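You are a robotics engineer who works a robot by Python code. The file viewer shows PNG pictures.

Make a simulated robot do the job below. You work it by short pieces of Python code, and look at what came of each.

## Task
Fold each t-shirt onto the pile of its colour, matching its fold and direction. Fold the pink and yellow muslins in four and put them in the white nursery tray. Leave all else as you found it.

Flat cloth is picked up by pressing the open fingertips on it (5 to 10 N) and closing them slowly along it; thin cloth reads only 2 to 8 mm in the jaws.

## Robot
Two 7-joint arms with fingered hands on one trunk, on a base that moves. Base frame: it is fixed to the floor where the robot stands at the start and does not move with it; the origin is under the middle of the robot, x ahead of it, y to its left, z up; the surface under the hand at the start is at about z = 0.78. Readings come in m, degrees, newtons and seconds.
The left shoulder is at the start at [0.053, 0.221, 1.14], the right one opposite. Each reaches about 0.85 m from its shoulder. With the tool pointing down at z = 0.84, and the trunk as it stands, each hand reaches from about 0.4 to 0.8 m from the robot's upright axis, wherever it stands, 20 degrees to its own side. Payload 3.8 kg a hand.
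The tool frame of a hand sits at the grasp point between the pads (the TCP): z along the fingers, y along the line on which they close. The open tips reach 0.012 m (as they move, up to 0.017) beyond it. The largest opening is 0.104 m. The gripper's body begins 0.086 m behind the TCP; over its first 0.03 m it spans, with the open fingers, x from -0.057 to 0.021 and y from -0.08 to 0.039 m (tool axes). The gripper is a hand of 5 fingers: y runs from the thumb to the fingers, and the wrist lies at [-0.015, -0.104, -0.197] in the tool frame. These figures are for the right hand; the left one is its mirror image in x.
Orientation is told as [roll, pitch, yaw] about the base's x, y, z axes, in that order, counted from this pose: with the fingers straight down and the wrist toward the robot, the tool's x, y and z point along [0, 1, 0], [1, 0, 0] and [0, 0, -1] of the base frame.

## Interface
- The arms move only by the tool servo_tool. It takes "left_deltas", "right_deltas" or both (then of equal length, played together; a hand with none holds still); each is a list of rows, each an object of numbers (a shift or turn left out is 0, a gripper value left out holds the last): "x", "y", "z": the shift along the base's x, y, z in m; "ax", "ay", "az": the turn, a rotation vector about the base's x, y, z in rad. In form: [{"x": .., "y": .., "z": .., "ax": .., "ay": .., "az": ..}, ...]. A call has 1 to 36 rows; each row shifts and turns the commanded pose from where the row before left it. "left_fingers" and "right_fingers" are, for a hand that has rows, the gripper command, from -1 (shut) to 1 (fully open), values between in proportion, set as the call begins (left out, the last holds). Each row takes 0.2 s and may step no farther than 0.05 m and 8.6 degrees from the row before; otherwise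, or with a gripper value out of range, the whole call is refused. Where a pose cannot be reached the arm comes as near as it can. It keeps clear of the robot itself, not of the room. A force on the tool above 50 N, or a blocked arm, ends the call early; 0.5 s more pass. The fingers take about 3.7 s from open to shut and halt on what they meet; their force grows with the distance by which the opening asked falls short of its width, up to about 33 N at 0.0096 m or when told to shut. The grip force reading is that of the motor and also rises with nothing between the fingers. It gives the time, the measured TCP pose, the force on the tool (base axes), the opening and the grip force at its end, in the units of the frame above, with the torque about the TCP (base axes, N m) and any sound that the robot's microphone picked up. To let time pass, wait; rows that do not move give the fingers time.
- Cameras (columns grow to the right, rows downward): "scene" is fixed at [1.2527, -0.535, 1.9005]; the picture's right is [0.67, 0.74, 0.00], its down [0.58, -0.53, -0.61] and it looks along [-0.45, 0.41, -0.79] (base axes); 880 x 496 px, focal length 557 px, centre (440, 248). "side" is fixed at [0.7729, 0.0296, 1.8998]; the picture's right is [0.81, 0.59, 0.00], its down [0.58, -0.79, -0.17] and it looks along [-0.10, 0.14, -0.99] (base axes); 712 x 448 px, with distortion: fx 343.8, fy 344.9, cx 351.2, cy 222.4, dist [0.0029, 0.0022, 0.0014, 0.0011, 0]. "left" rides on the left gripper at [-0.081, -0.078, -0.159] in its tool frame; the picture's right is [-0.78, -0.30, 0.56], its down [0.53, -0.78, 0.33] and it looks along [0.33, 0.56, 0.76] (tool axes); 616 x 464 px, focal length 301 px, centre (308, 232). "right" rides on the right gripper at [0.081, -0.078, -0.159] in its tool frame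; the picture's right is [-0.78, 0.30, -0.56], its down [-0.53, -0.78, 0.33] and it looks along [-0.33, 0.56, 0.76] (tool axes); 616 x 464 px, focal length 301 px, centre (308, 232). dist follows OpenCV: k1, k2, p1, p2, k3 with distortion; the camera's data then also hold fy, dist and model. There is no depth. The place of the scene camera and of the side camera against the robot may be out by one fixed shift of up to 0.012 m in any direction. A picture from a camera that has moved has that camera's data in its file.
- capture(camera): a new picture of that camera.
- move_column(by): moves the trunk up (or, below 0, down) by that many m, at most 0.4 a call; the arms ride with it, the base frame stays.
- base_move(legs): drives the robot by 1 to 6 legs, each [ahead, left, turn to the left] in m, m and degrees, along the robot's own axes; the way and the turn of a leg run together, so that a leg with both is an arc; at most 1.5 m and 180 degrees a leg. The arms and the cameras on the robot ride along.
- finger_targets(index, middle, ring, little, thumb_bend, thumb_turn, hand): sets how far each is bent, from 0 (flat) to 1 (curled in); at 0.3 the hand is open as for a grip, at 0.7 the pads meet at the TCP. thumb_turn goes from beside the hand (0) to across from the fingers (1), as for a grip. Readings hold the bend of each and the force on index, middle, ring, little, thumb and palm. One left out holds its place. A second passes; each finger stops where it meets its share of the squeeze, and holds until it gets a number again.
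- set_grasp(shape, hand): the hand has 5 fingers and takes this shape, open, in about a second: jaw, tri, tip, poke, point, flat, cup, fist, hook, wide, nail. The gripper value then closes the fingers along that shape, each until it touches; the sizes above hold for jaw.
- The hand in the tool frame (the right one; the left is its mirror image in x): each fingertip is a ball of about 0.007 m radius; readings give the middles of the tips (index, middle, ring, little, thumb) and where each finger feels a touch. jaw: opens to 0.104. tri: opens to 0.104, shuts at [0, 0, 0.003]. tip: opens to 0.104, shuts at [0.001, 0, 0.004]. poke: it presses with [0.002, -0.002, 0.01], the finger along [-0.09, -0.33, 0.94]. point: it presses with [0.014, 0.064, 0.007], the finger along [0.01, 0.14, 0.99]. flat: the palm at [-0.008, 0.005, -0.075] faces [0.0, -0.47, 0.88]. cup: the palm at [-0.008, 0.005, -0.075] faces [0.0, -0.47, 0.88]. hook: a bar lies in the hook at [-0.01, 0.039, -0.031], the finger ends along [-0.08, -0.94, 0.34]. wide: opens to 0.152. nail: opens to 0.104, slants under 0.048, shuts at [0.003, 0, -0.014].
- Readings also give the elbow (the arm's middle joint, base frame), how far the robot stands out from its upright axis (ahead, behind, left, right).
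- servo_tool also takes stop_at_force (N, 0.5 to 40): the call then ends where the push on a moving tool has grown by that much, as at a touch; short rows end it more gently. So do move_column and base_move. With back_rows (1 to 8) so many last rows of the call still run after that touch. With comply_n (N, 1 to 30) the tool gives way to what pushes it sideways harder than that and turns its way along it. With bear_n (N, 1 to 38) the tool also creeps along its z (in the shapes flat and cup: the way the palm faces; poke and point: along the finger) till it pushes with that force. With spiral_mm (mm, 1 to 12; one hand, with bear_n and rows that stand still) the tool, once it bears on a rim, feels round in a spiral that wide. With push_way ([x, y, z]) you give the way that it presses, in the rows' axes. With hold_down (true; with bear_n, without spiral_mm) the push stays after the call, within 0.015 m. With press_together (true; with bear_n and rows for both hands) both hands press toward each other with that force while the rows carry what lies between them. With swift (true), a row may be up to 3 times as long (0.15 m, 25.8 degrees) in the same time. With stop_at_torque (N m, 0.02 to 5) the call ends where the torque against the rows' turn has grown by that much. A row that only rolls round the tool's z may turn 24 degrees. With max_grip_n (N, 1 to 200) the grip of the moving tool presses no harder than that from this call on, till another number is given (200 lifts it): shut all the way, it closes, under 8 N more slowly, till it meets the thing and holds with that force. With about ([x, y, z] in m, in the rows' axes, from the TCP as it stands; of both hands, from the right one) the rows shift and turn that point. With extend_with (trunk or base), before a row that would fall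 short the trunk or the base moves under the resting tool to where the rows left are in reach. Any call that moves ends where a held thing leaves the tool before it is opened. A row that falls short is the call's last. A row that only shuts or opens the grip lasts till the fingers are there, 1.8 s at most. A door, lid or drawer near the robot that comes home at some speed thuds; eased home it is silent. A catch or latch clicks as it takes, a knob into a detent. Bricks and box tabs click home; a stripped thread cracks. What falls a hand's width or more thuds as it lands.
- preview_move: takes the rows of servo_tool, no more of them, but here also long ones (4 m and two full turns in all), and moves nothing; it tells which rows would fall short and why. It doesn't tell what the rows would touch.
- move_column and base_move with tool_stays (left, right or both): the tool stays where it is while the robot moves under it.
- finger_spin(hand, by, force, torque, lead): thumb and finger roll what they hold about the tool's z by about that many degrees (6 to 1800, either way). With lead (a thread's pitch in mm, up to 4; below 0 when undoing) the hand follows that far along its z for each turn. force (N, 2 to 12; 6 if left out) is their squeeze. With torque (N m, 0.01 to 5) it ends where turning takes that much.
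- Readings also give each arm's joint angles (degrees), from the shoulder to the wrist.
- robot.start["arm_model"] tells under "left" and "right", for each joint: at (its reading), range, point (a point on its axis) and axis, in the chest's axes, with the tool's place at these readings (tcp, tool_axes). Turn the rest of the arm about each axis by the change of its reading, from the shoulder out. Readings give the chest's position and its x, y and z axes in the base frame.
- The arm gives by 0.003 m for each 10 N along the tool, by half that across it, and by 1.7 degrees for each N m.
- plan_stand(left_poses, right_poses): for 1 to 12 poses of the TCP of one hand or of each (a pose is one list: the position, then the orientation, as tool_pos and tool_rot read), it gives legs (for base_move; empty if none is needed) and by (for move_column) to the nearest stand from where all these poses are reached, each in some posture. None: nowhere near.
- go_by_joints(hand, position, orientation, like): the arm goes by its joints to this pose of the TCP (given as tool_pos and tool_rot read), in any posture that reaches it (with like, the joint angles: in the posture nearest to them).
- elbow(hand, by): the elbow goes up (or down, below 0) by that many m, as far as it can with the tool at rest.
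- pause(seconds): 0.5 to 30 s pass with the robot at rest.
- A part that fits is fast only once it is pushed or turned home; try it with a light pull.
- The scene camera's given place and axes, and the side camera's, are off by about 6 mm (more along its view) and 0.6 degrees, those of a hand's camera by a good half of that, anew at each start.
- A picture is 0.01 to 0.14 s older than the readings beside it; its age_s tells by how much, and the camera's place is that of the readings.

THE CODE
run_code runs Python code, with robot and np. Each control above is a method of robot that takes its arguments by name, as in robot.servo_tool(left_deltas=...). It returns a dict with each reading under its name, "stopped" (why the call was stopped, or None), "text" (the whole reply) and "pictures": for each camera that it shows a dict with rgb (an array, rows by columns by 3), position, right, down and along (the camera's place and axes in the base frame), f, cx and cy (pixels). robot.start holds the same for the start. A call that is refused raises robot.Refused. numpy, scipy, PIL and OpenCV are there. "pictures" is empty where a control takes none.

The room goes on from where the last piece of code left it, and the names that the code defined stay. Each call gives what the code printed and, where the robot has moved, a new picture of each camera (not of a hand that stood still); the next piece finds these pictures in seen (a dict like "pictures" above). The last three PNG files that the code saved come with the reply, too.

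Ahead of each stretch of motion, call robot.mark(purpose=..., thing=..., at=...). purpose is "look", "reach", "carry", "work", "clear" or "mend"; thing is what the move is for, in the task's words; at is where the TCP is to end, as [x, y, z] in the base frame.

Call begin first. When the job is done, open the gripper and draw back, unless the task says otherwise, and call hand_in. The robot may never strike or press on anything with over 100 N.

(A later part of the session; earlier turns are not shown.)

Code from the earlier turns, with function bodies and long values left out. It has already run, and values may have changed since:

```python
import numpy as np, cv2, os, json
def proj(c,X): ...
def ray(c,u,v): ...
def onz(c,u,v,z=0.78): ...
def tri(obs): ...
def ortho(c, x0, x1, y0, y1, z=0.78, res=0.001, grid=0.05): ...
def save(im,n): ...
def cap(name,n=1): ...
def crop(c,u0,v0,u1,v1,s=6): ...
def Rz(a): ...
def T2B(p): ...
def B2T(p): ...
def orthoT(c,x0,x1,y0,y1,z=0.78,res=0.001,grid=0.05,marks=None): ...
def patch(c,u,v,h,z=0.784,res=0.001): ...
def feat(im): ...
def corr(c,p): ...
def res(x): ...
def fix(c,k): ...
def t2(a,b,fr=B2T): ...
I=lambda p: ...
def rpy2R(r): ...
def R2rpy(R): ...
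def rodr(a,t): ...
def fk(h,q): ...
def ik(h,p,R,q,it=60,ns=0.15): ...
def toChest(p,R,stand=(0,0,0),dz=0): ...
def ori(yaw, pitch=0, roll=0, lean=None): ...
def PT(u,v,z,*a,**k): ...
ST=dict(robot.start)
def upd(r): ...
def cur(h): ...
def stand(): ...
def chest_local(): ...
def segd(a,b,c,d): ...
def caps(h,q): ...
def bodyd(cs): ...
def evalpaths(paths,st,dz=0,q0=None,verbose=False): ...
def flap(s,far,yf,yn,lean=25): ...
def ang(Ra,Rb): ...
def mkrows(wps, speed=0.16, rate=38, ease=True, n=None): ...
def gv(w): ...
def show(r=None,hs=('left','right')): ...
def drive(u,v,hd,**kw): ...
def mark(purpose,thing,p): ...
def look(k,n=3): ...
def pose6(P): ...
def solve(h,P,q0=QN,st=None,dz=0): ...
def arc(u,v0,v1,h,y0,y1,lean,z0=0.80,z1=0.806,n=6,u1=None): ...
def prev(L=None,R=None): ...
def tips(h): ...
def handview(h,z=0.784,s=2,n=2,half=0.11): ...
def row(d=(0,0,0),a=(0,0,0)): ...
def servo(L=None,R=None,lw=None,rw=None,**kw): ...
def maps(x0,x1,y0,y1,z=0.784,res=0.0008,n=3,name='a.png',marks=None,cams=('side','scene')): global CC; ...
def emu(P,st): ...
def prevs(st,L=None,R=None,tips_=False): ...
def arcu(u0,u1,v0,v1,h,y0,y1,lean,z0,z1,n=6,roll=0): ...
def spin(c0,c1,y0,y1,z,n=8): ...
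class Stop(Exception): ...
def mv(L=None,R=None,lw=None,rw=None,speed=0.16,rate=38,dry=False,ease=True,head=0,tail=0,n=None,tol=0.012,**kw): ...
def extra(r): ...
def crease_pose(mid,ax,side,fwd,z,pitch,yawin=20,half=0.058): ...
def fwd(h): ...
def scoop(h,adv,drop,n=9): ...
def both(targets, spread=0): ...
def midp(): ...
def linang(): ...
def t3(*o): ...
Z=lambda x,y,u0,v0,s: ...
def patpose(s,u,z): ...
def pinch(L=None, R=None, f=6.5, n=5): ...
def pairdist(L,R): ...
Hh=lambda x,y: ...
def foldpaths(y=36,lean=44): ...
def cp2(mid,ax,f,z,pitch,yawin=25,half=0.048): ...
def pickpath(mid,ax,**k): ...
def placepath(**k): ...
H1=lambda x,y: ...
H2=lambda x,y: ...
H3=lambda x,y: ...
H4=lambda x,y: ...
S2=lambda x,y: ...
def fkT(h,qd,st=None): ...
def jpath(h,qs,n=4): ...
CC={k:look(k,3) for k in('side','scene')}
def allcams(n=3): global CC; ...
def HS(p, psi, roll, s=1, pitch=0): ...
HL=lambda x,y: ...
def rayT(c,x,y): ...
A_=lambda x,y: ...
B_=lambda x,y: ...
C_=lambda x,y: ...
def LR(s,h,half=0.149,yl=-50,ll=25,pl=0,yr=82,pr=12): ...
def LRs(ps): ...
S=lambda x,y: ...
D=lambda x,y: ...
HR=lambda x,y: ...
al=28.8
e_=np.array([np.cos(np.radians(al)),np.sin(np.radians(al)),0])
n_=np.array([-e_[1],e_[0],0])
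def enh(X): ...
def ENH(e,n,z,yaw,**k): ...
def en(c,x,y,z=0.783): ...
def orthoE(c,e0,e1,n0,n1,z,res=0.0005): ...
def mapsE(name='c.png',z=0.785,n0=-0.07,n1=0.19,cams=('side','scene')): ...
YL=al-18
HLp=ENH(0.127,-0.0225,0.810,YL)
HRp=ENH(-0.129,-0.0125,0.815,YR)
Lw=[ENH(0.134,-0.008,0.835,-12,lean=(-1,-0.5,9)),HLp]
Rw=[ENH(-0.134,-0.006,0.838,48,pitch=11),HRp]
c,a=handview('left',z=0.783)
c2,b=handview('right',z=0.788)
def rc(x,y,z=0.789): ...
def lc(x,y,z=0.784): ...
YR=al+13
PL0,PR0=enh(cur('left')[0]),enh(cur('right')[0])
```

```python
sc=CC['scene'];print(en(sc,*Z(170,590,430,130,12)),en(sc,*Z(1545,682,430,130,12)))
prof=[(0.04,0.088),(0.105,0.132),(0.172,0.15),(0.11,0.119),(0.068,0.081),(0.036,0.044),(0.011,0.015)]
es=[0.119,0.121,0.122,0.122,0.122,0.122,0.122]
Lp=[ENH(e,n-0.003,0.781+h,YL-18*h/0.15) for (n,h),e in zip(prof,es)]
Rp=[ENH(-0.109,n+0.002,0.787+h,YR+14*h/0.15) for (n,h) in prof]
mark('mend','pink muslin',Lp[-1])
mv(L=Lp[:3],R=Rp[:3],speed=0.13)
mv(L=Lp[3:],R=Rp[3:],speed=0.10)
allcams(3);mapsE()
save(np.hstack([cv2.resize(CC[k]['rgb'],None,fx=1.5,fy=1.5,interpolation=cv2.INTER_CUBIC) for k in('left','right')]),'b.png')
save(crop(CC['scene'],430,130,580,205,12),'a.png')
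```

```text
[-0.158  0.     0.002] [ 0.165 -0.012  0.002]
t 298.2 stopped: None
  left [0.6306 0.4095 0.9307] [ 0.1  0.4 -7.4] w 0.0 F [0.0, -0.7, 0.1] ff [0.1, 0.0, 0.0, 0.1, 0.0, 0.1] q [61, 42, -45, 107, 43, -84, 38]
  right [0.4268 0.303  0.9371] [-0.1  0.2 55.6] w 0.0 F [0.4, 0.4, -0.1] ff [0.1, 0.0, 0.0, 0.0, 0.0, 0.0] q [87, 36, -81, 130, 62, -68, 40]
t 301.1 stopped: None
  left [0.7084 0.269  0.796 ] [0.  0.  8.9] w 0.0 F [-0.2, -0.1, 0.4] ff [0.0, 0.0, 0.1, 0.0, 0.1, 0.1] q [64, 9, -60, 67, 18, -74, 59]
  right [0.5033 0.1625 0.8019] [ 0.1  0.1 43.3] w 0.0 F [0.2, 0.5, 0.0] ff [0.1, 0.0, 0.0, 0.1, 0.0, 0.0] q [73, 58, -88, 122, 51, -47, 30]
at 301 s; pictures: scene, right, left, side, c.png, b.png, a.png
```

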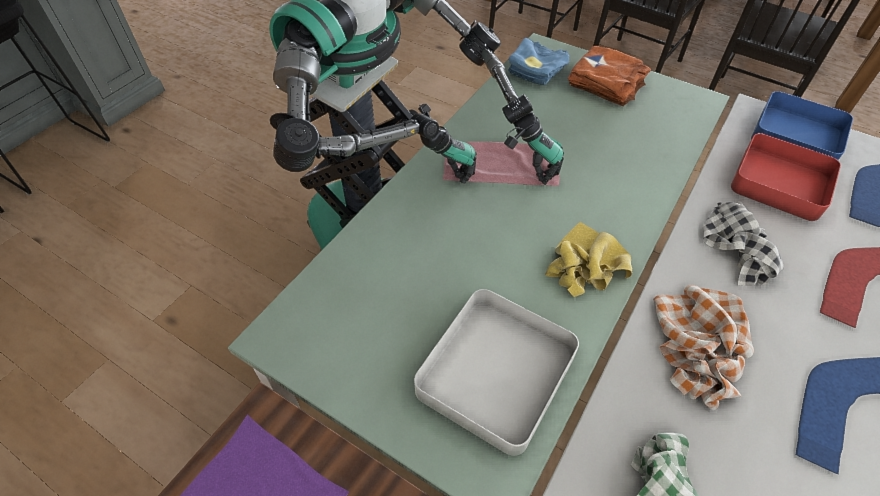

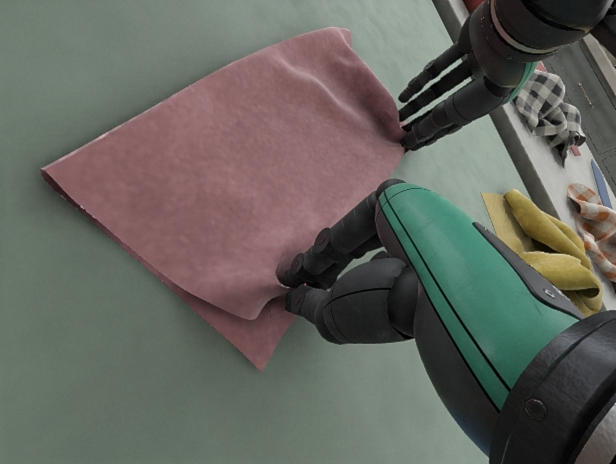

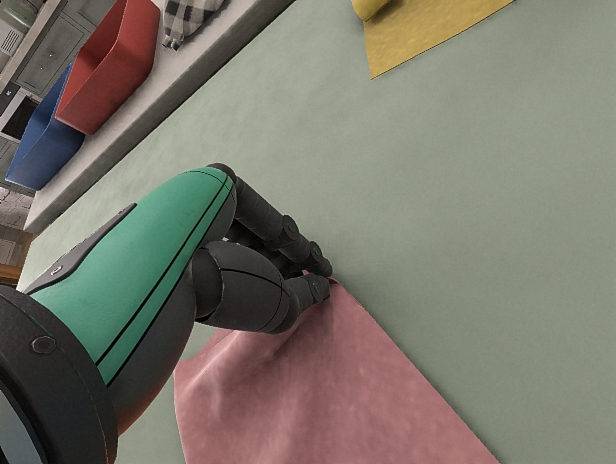

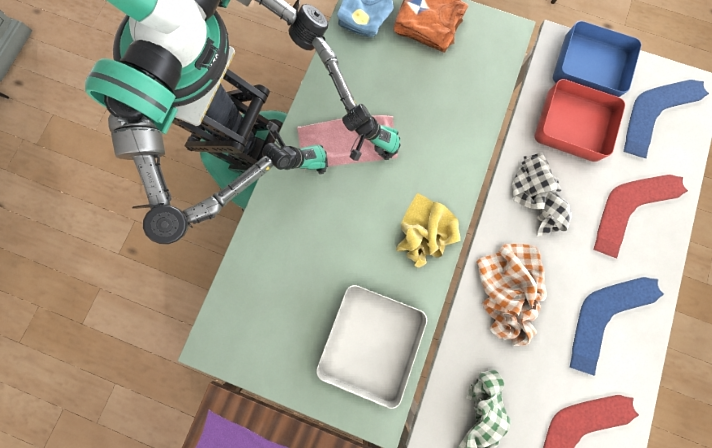

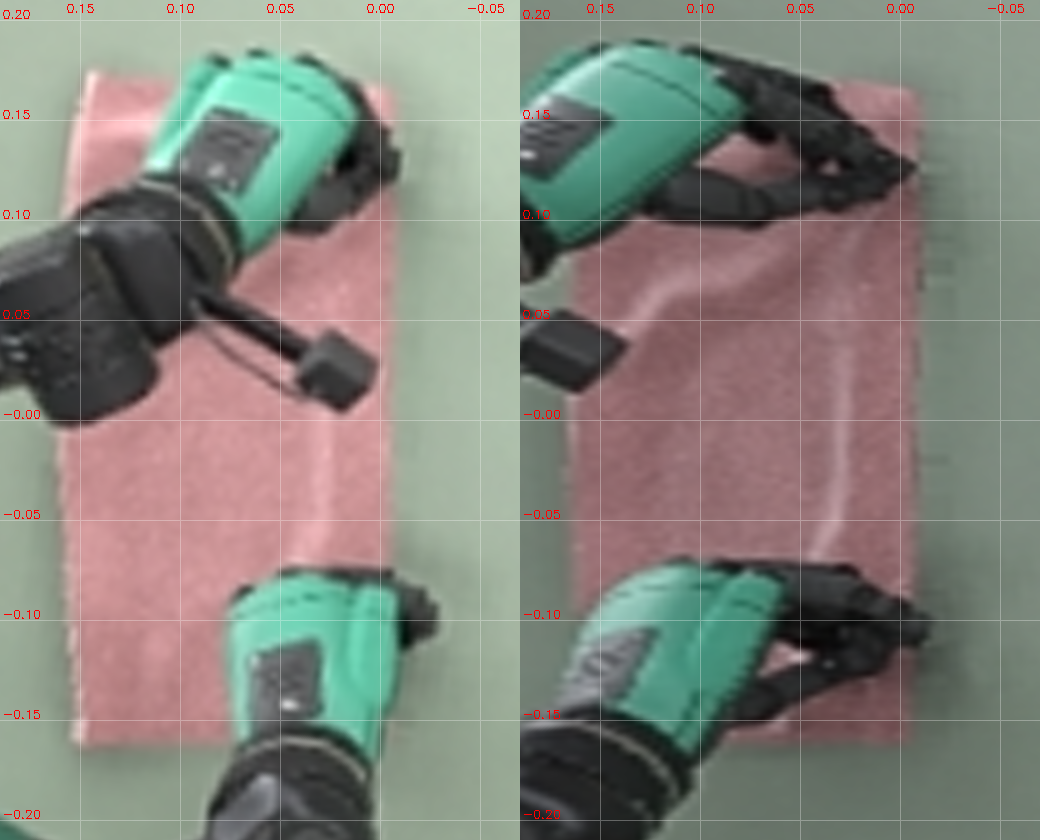

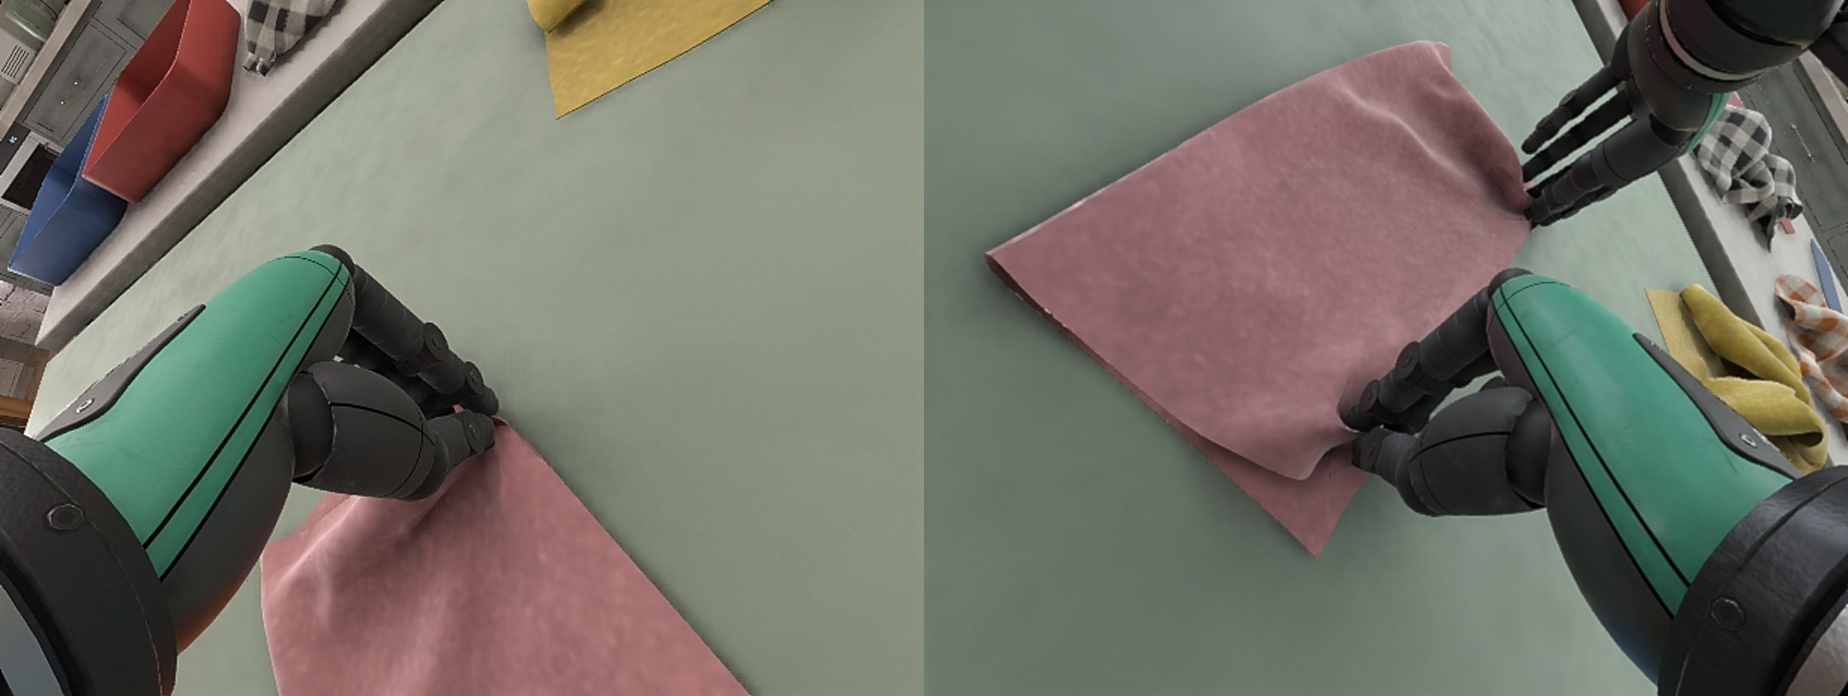

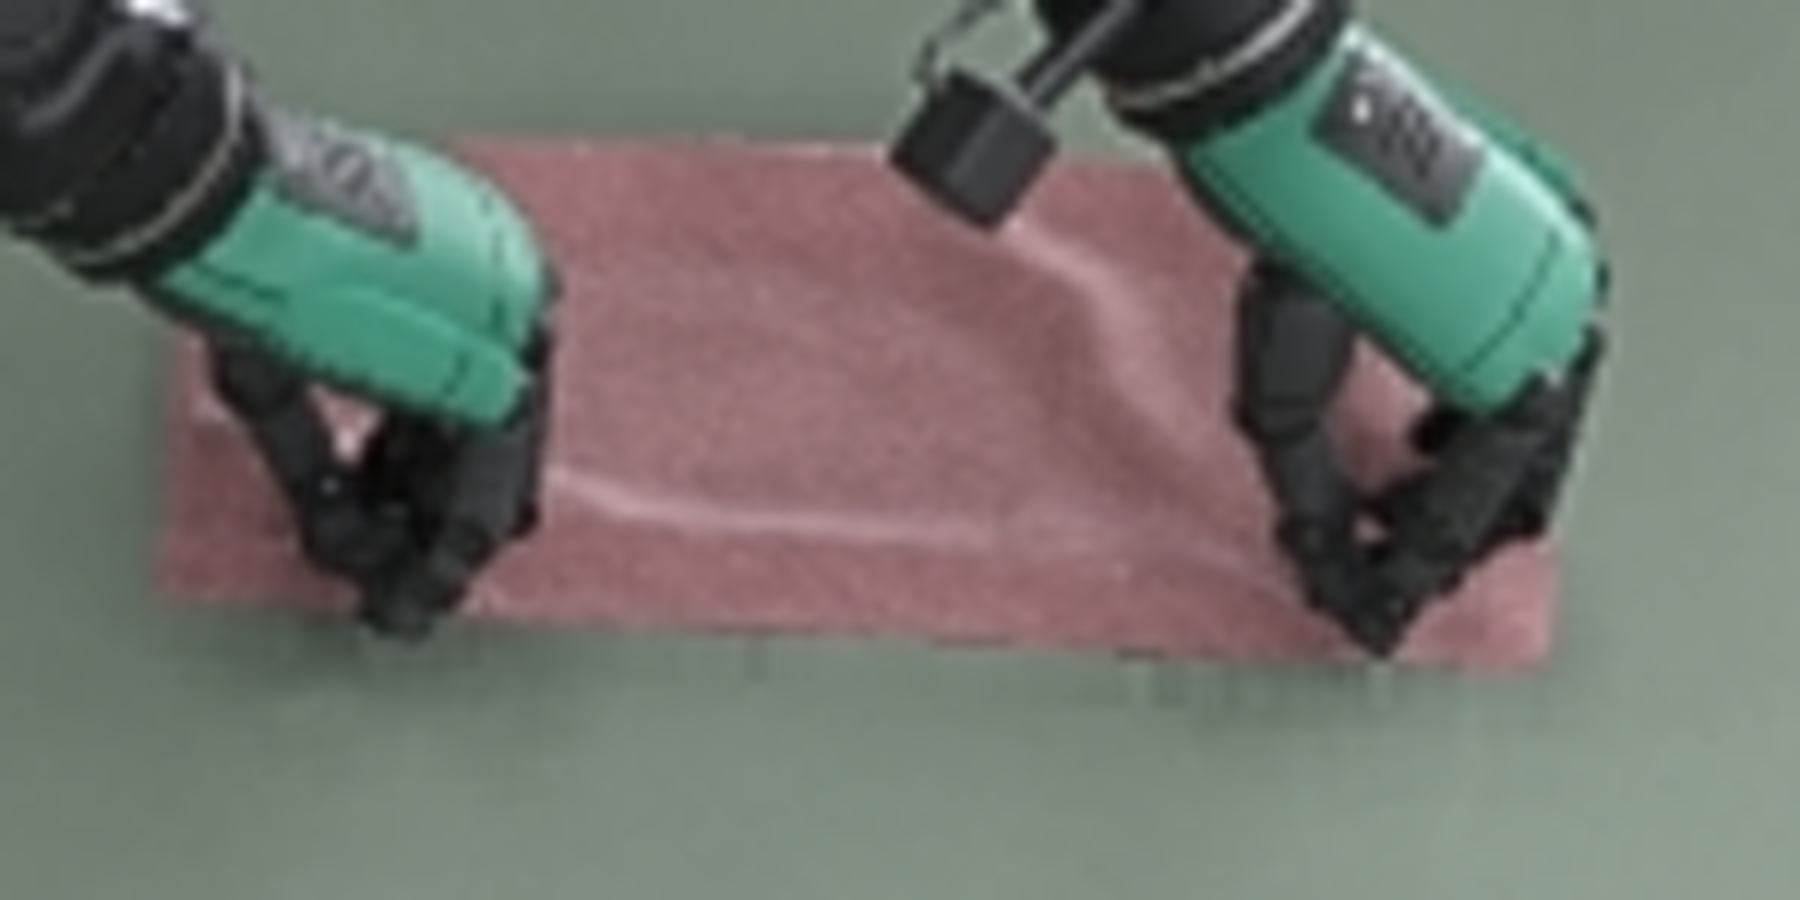

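```python
pl,Rl=cur('left');pr,Rr=cur('right')
Lw=[(pl+0.016*fwd('left')+[0,0,0.002],Rl),(pl+0.022*fwd('left')+[0,0,0.012],Rl),(pl+0.015*fwd('left')+0.01*n_+[0,0,0.04],Rl)]
Rw=[(pr-0.016*fwd('right')+[0,0,0.002],Rr),(pr-0.022*fwd('right')+[0,0,0.012],Rr),(pr-0.015*fwd('right')+0.003*n_+[0,0,0.04],Rr)]
mark('clear','pink muslin',Lw[-1])
mv(L=Lw,R=Rw,lw=0.033,rw=0.033,speed=0.05)
allcams(3);mapsE()
save(np.hstack([cv2.resize(CC[k]['rgb'],None,fx=1.5,fy=1.5,interpolation=cv2.INTER_CUBIC) for k in('left','right')]),'b.png')
save(crop(CC['scene'],430,130,580,205,12),'a.png')
```

```text
t 303.2 stopped: None
  left [0.7187 0.281  0.8354] [ 0.  -0.1  8.9] w 0.0336 F [0.3, -0.3, -0.1] ff [0.0, 0.1, 0.0, 0.1, 0.0, 0.1] q [66, 10, -57, 68, 20, -78, 56]
  right [0.4904 0.1553 0.8415] [ 0.1  0.1 43.5] w 0.0322 F [0.1, -0.1, 0.0] ff [0.0, 0.0, 0.1, 0.0, 0.0, 0.0] q [76, 62, -85, 128, 55, -51, 29]
at 303 s; pictures: scene, right, left, side, c.png, b.png, a.png
```

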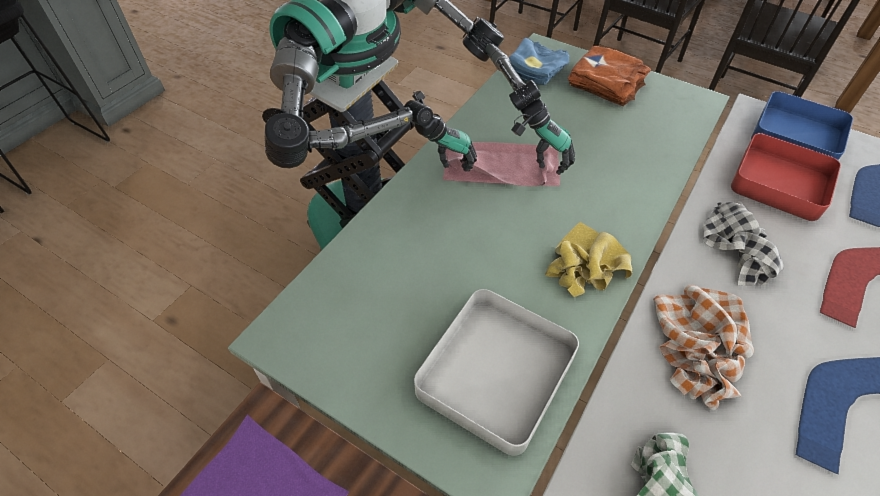

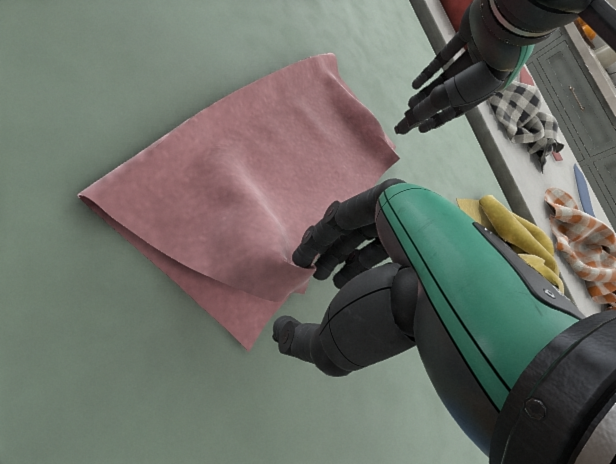

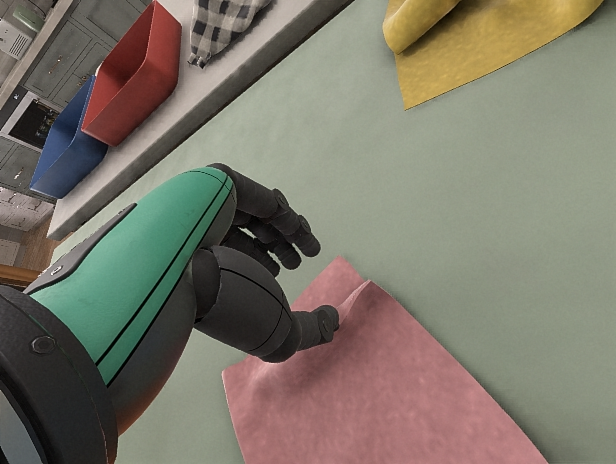

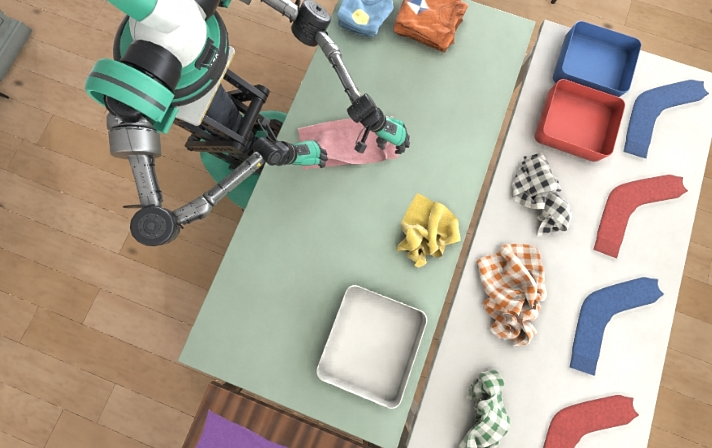

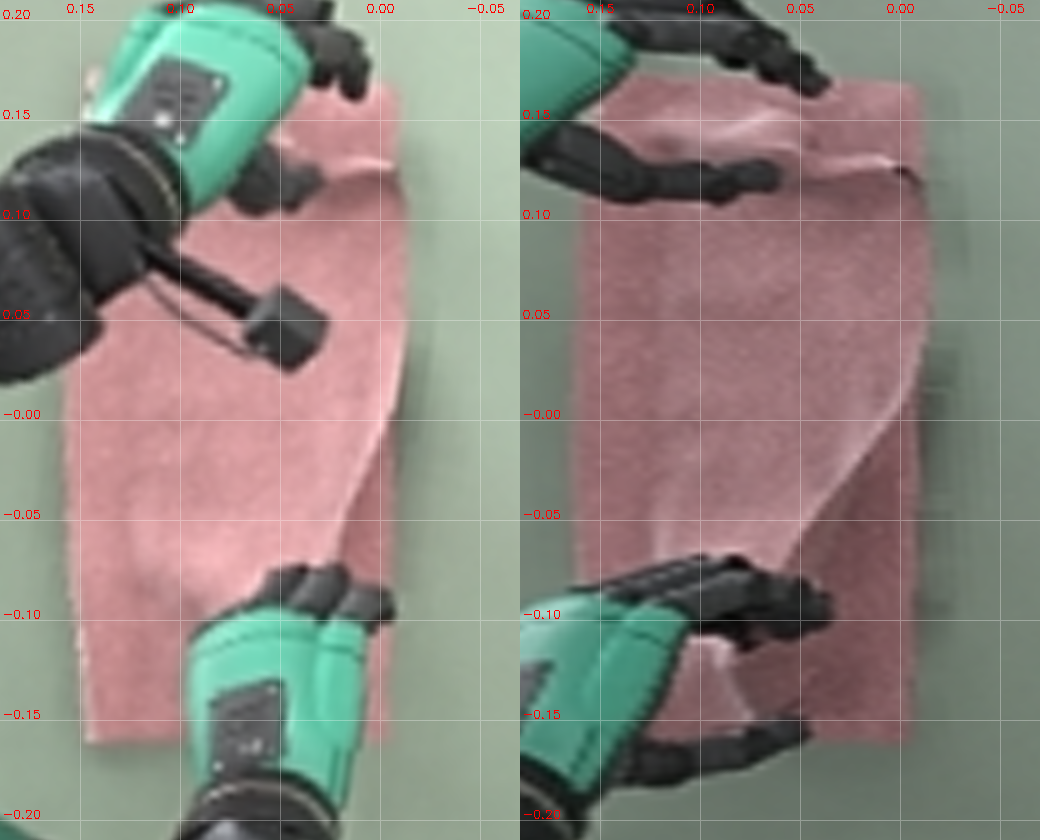

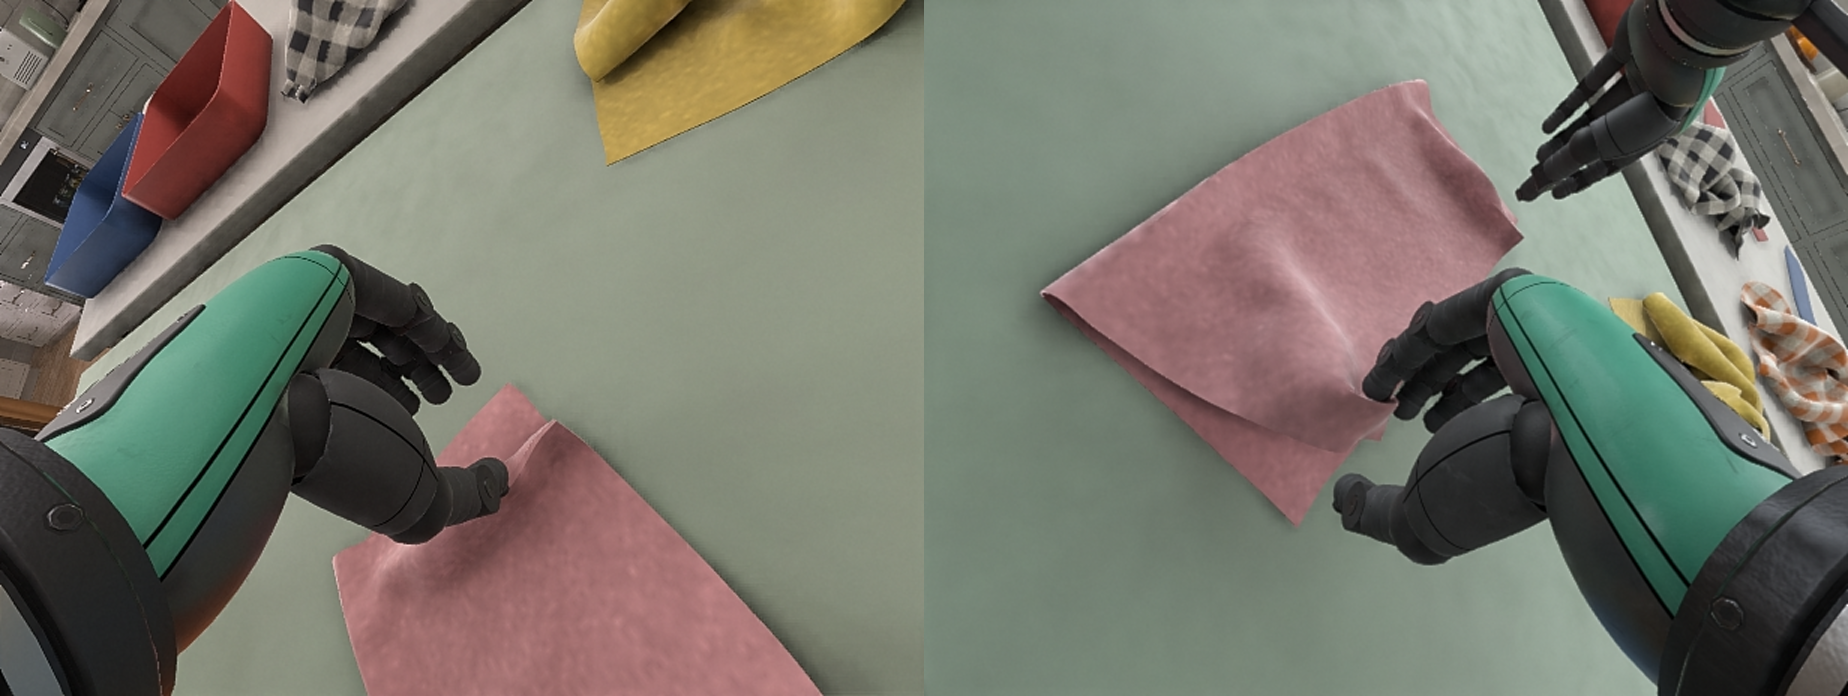

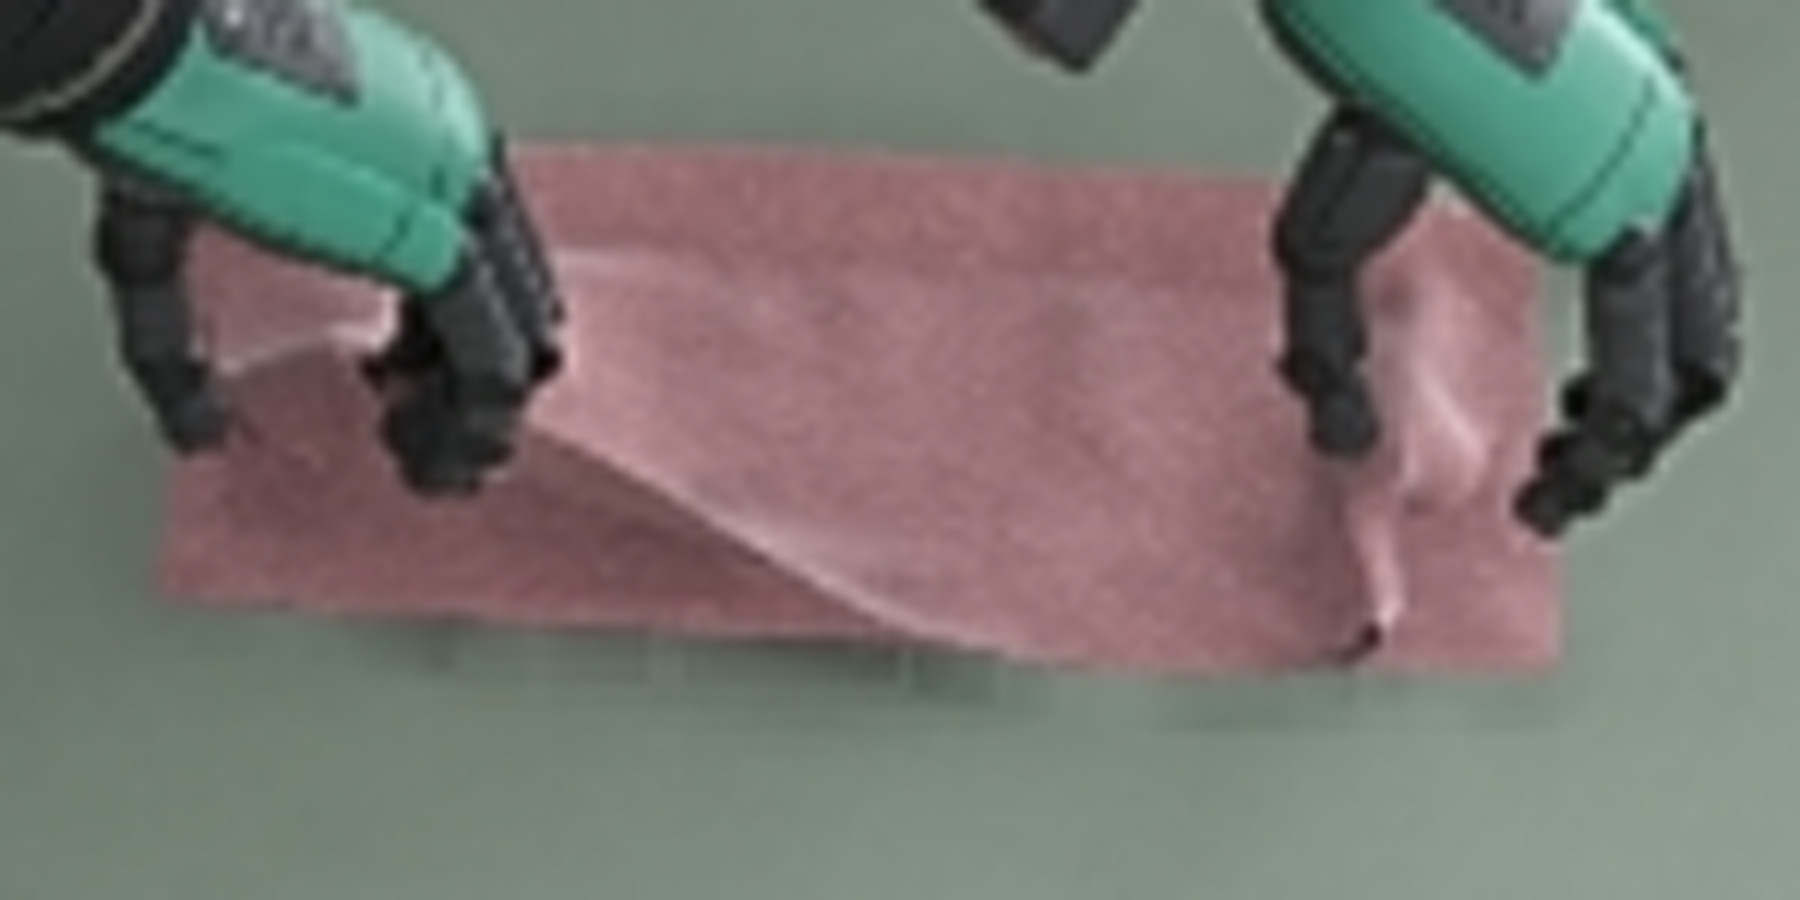

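```python
cr=look('right',6);im=crop(cr,240,200,380,330,8).astype(float);save(np.clip(255*(im/255)**0.6,0,255).astype(np.uint8),'a.png')
cl=look('left',4);save(crop(cl,220,240,420,420,6),'b.png')
print(np.array(ST['right_fingertips']).round(4),[k for k in ST if 'right' in k]);print(ST.get('right_finger bends'),ST.get('right_finger touches'))
```

```text
[[ 0.0056  0.0236  0.0043]
 [-0.0118  0.0227  0.0041]
 [-0.0278  0.024   0.    ]
 [-0.0425  0.0259 -0.0122]
 [ 0.0004 -0.0247  0.0024]] ['right_tool_pos', 'right_tool_rot', 'right_wrist_force', 'right_torque', 'right_grip_width', 'right_gripper_force', 'right_shape', 'right_bend', 'right_finger forces', 'right_fingertips', 'right_joint angles', 'right_elbow', "right joints allow a turn about the tool's z of", 'right_mean force', 'right hand out of reach, approached as far as the arm can', 'right_touch', 'stopped in row 10 (right hand)', 'stopped in row 4 (right hand)']
None None
at 303 s; pictures: a.png, b.png
```

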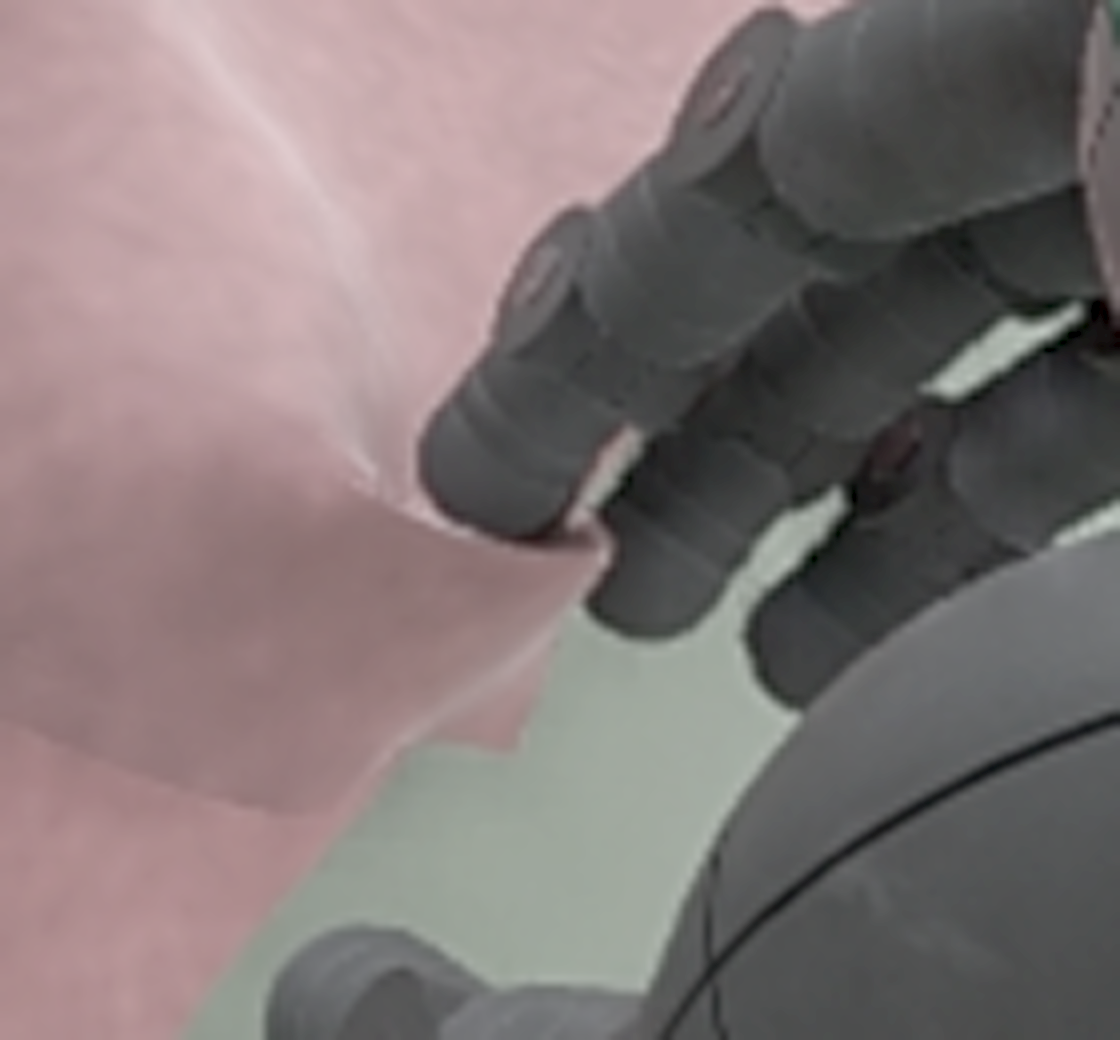

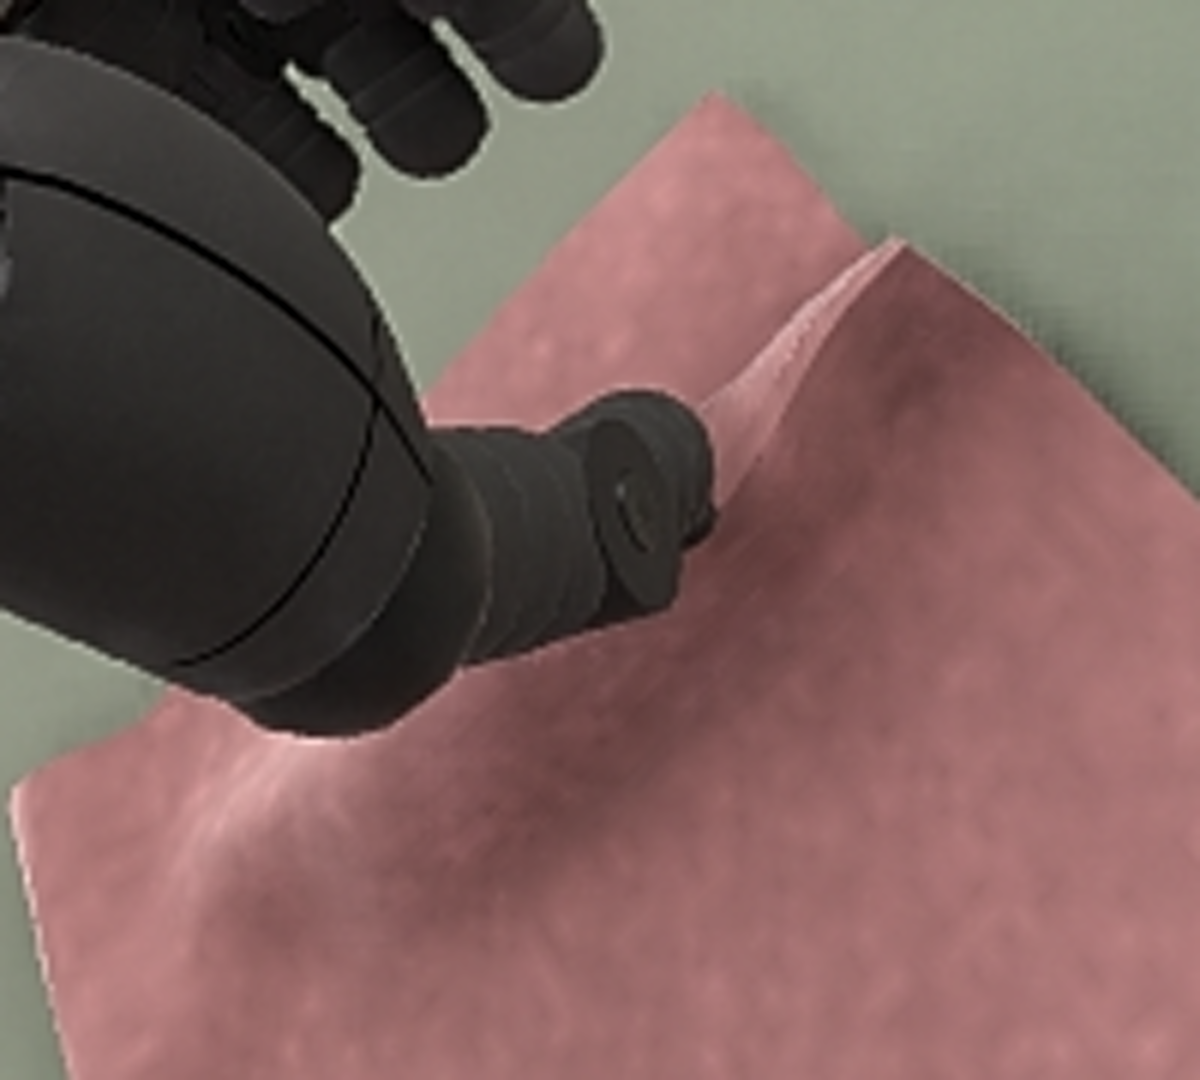

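```python
print(ST['right_bend'])
pr,Rr=cur('right')
tg=(pr-0.021*e_-0.011*n_+[0,0,-0.028],Rr)
mark('mend','pink muslin corner caught between two fingers',tg)
mv(R=[(pr-0.018*e_-0.007*n_+[0,0,-0.01],Rr),tg],speed=0.06)
b=ST['right_bend']
r=upd(robot.finger_targets(index=float(b[0]-0.09),middle=float(b[1]+0.10),hand='right'));extra(r);show(r,['right'])
print(np.array(ST['right_fingertips']).round(4))
allcams(3);mapsE()
save(crop(CC['right'],200,200,400,380,6),'b.png')
save(crop(CC['scene'],430,130,580,205,12),'a.png')
```

```text
[0.57, 0.57, 0.57, 0.57, 0.58, 1.0]
t 304.6 stopped: None
  right [0.4784 0.135  0.8141] [ 0.1  0.1 43.3] w 0.0322 F [0.1, 0.1, 0.1] ff [0.1, 0.0, 0.1, 0.0, 0.0, 0.0] q [72, 66, -87, 128, 52, -46, 28]
t 305.5 stopped: None
  right [0.4783 0.1352 0.8143] [ 0.1  0.1 43.3] w 0.0454 F [0.1, 0.0, 0.0] ff [0.0, 0.0, 0.0, 0.0, 0.1, 0.1] q [72, 66, -87, 128, 52, -46, 28]
[[ 0.0064  0.0357  0.0042]
 [-0.0108  0.0107  0.0039]
 [-0.0278  0.024   0.    ]
 [-0.0425  0.0259 -0.0122]
 [ 0.0006 -0.0244  0.0033]]
at 306 s; pictures: scene, right, side, c.png, b.png, a.png
```

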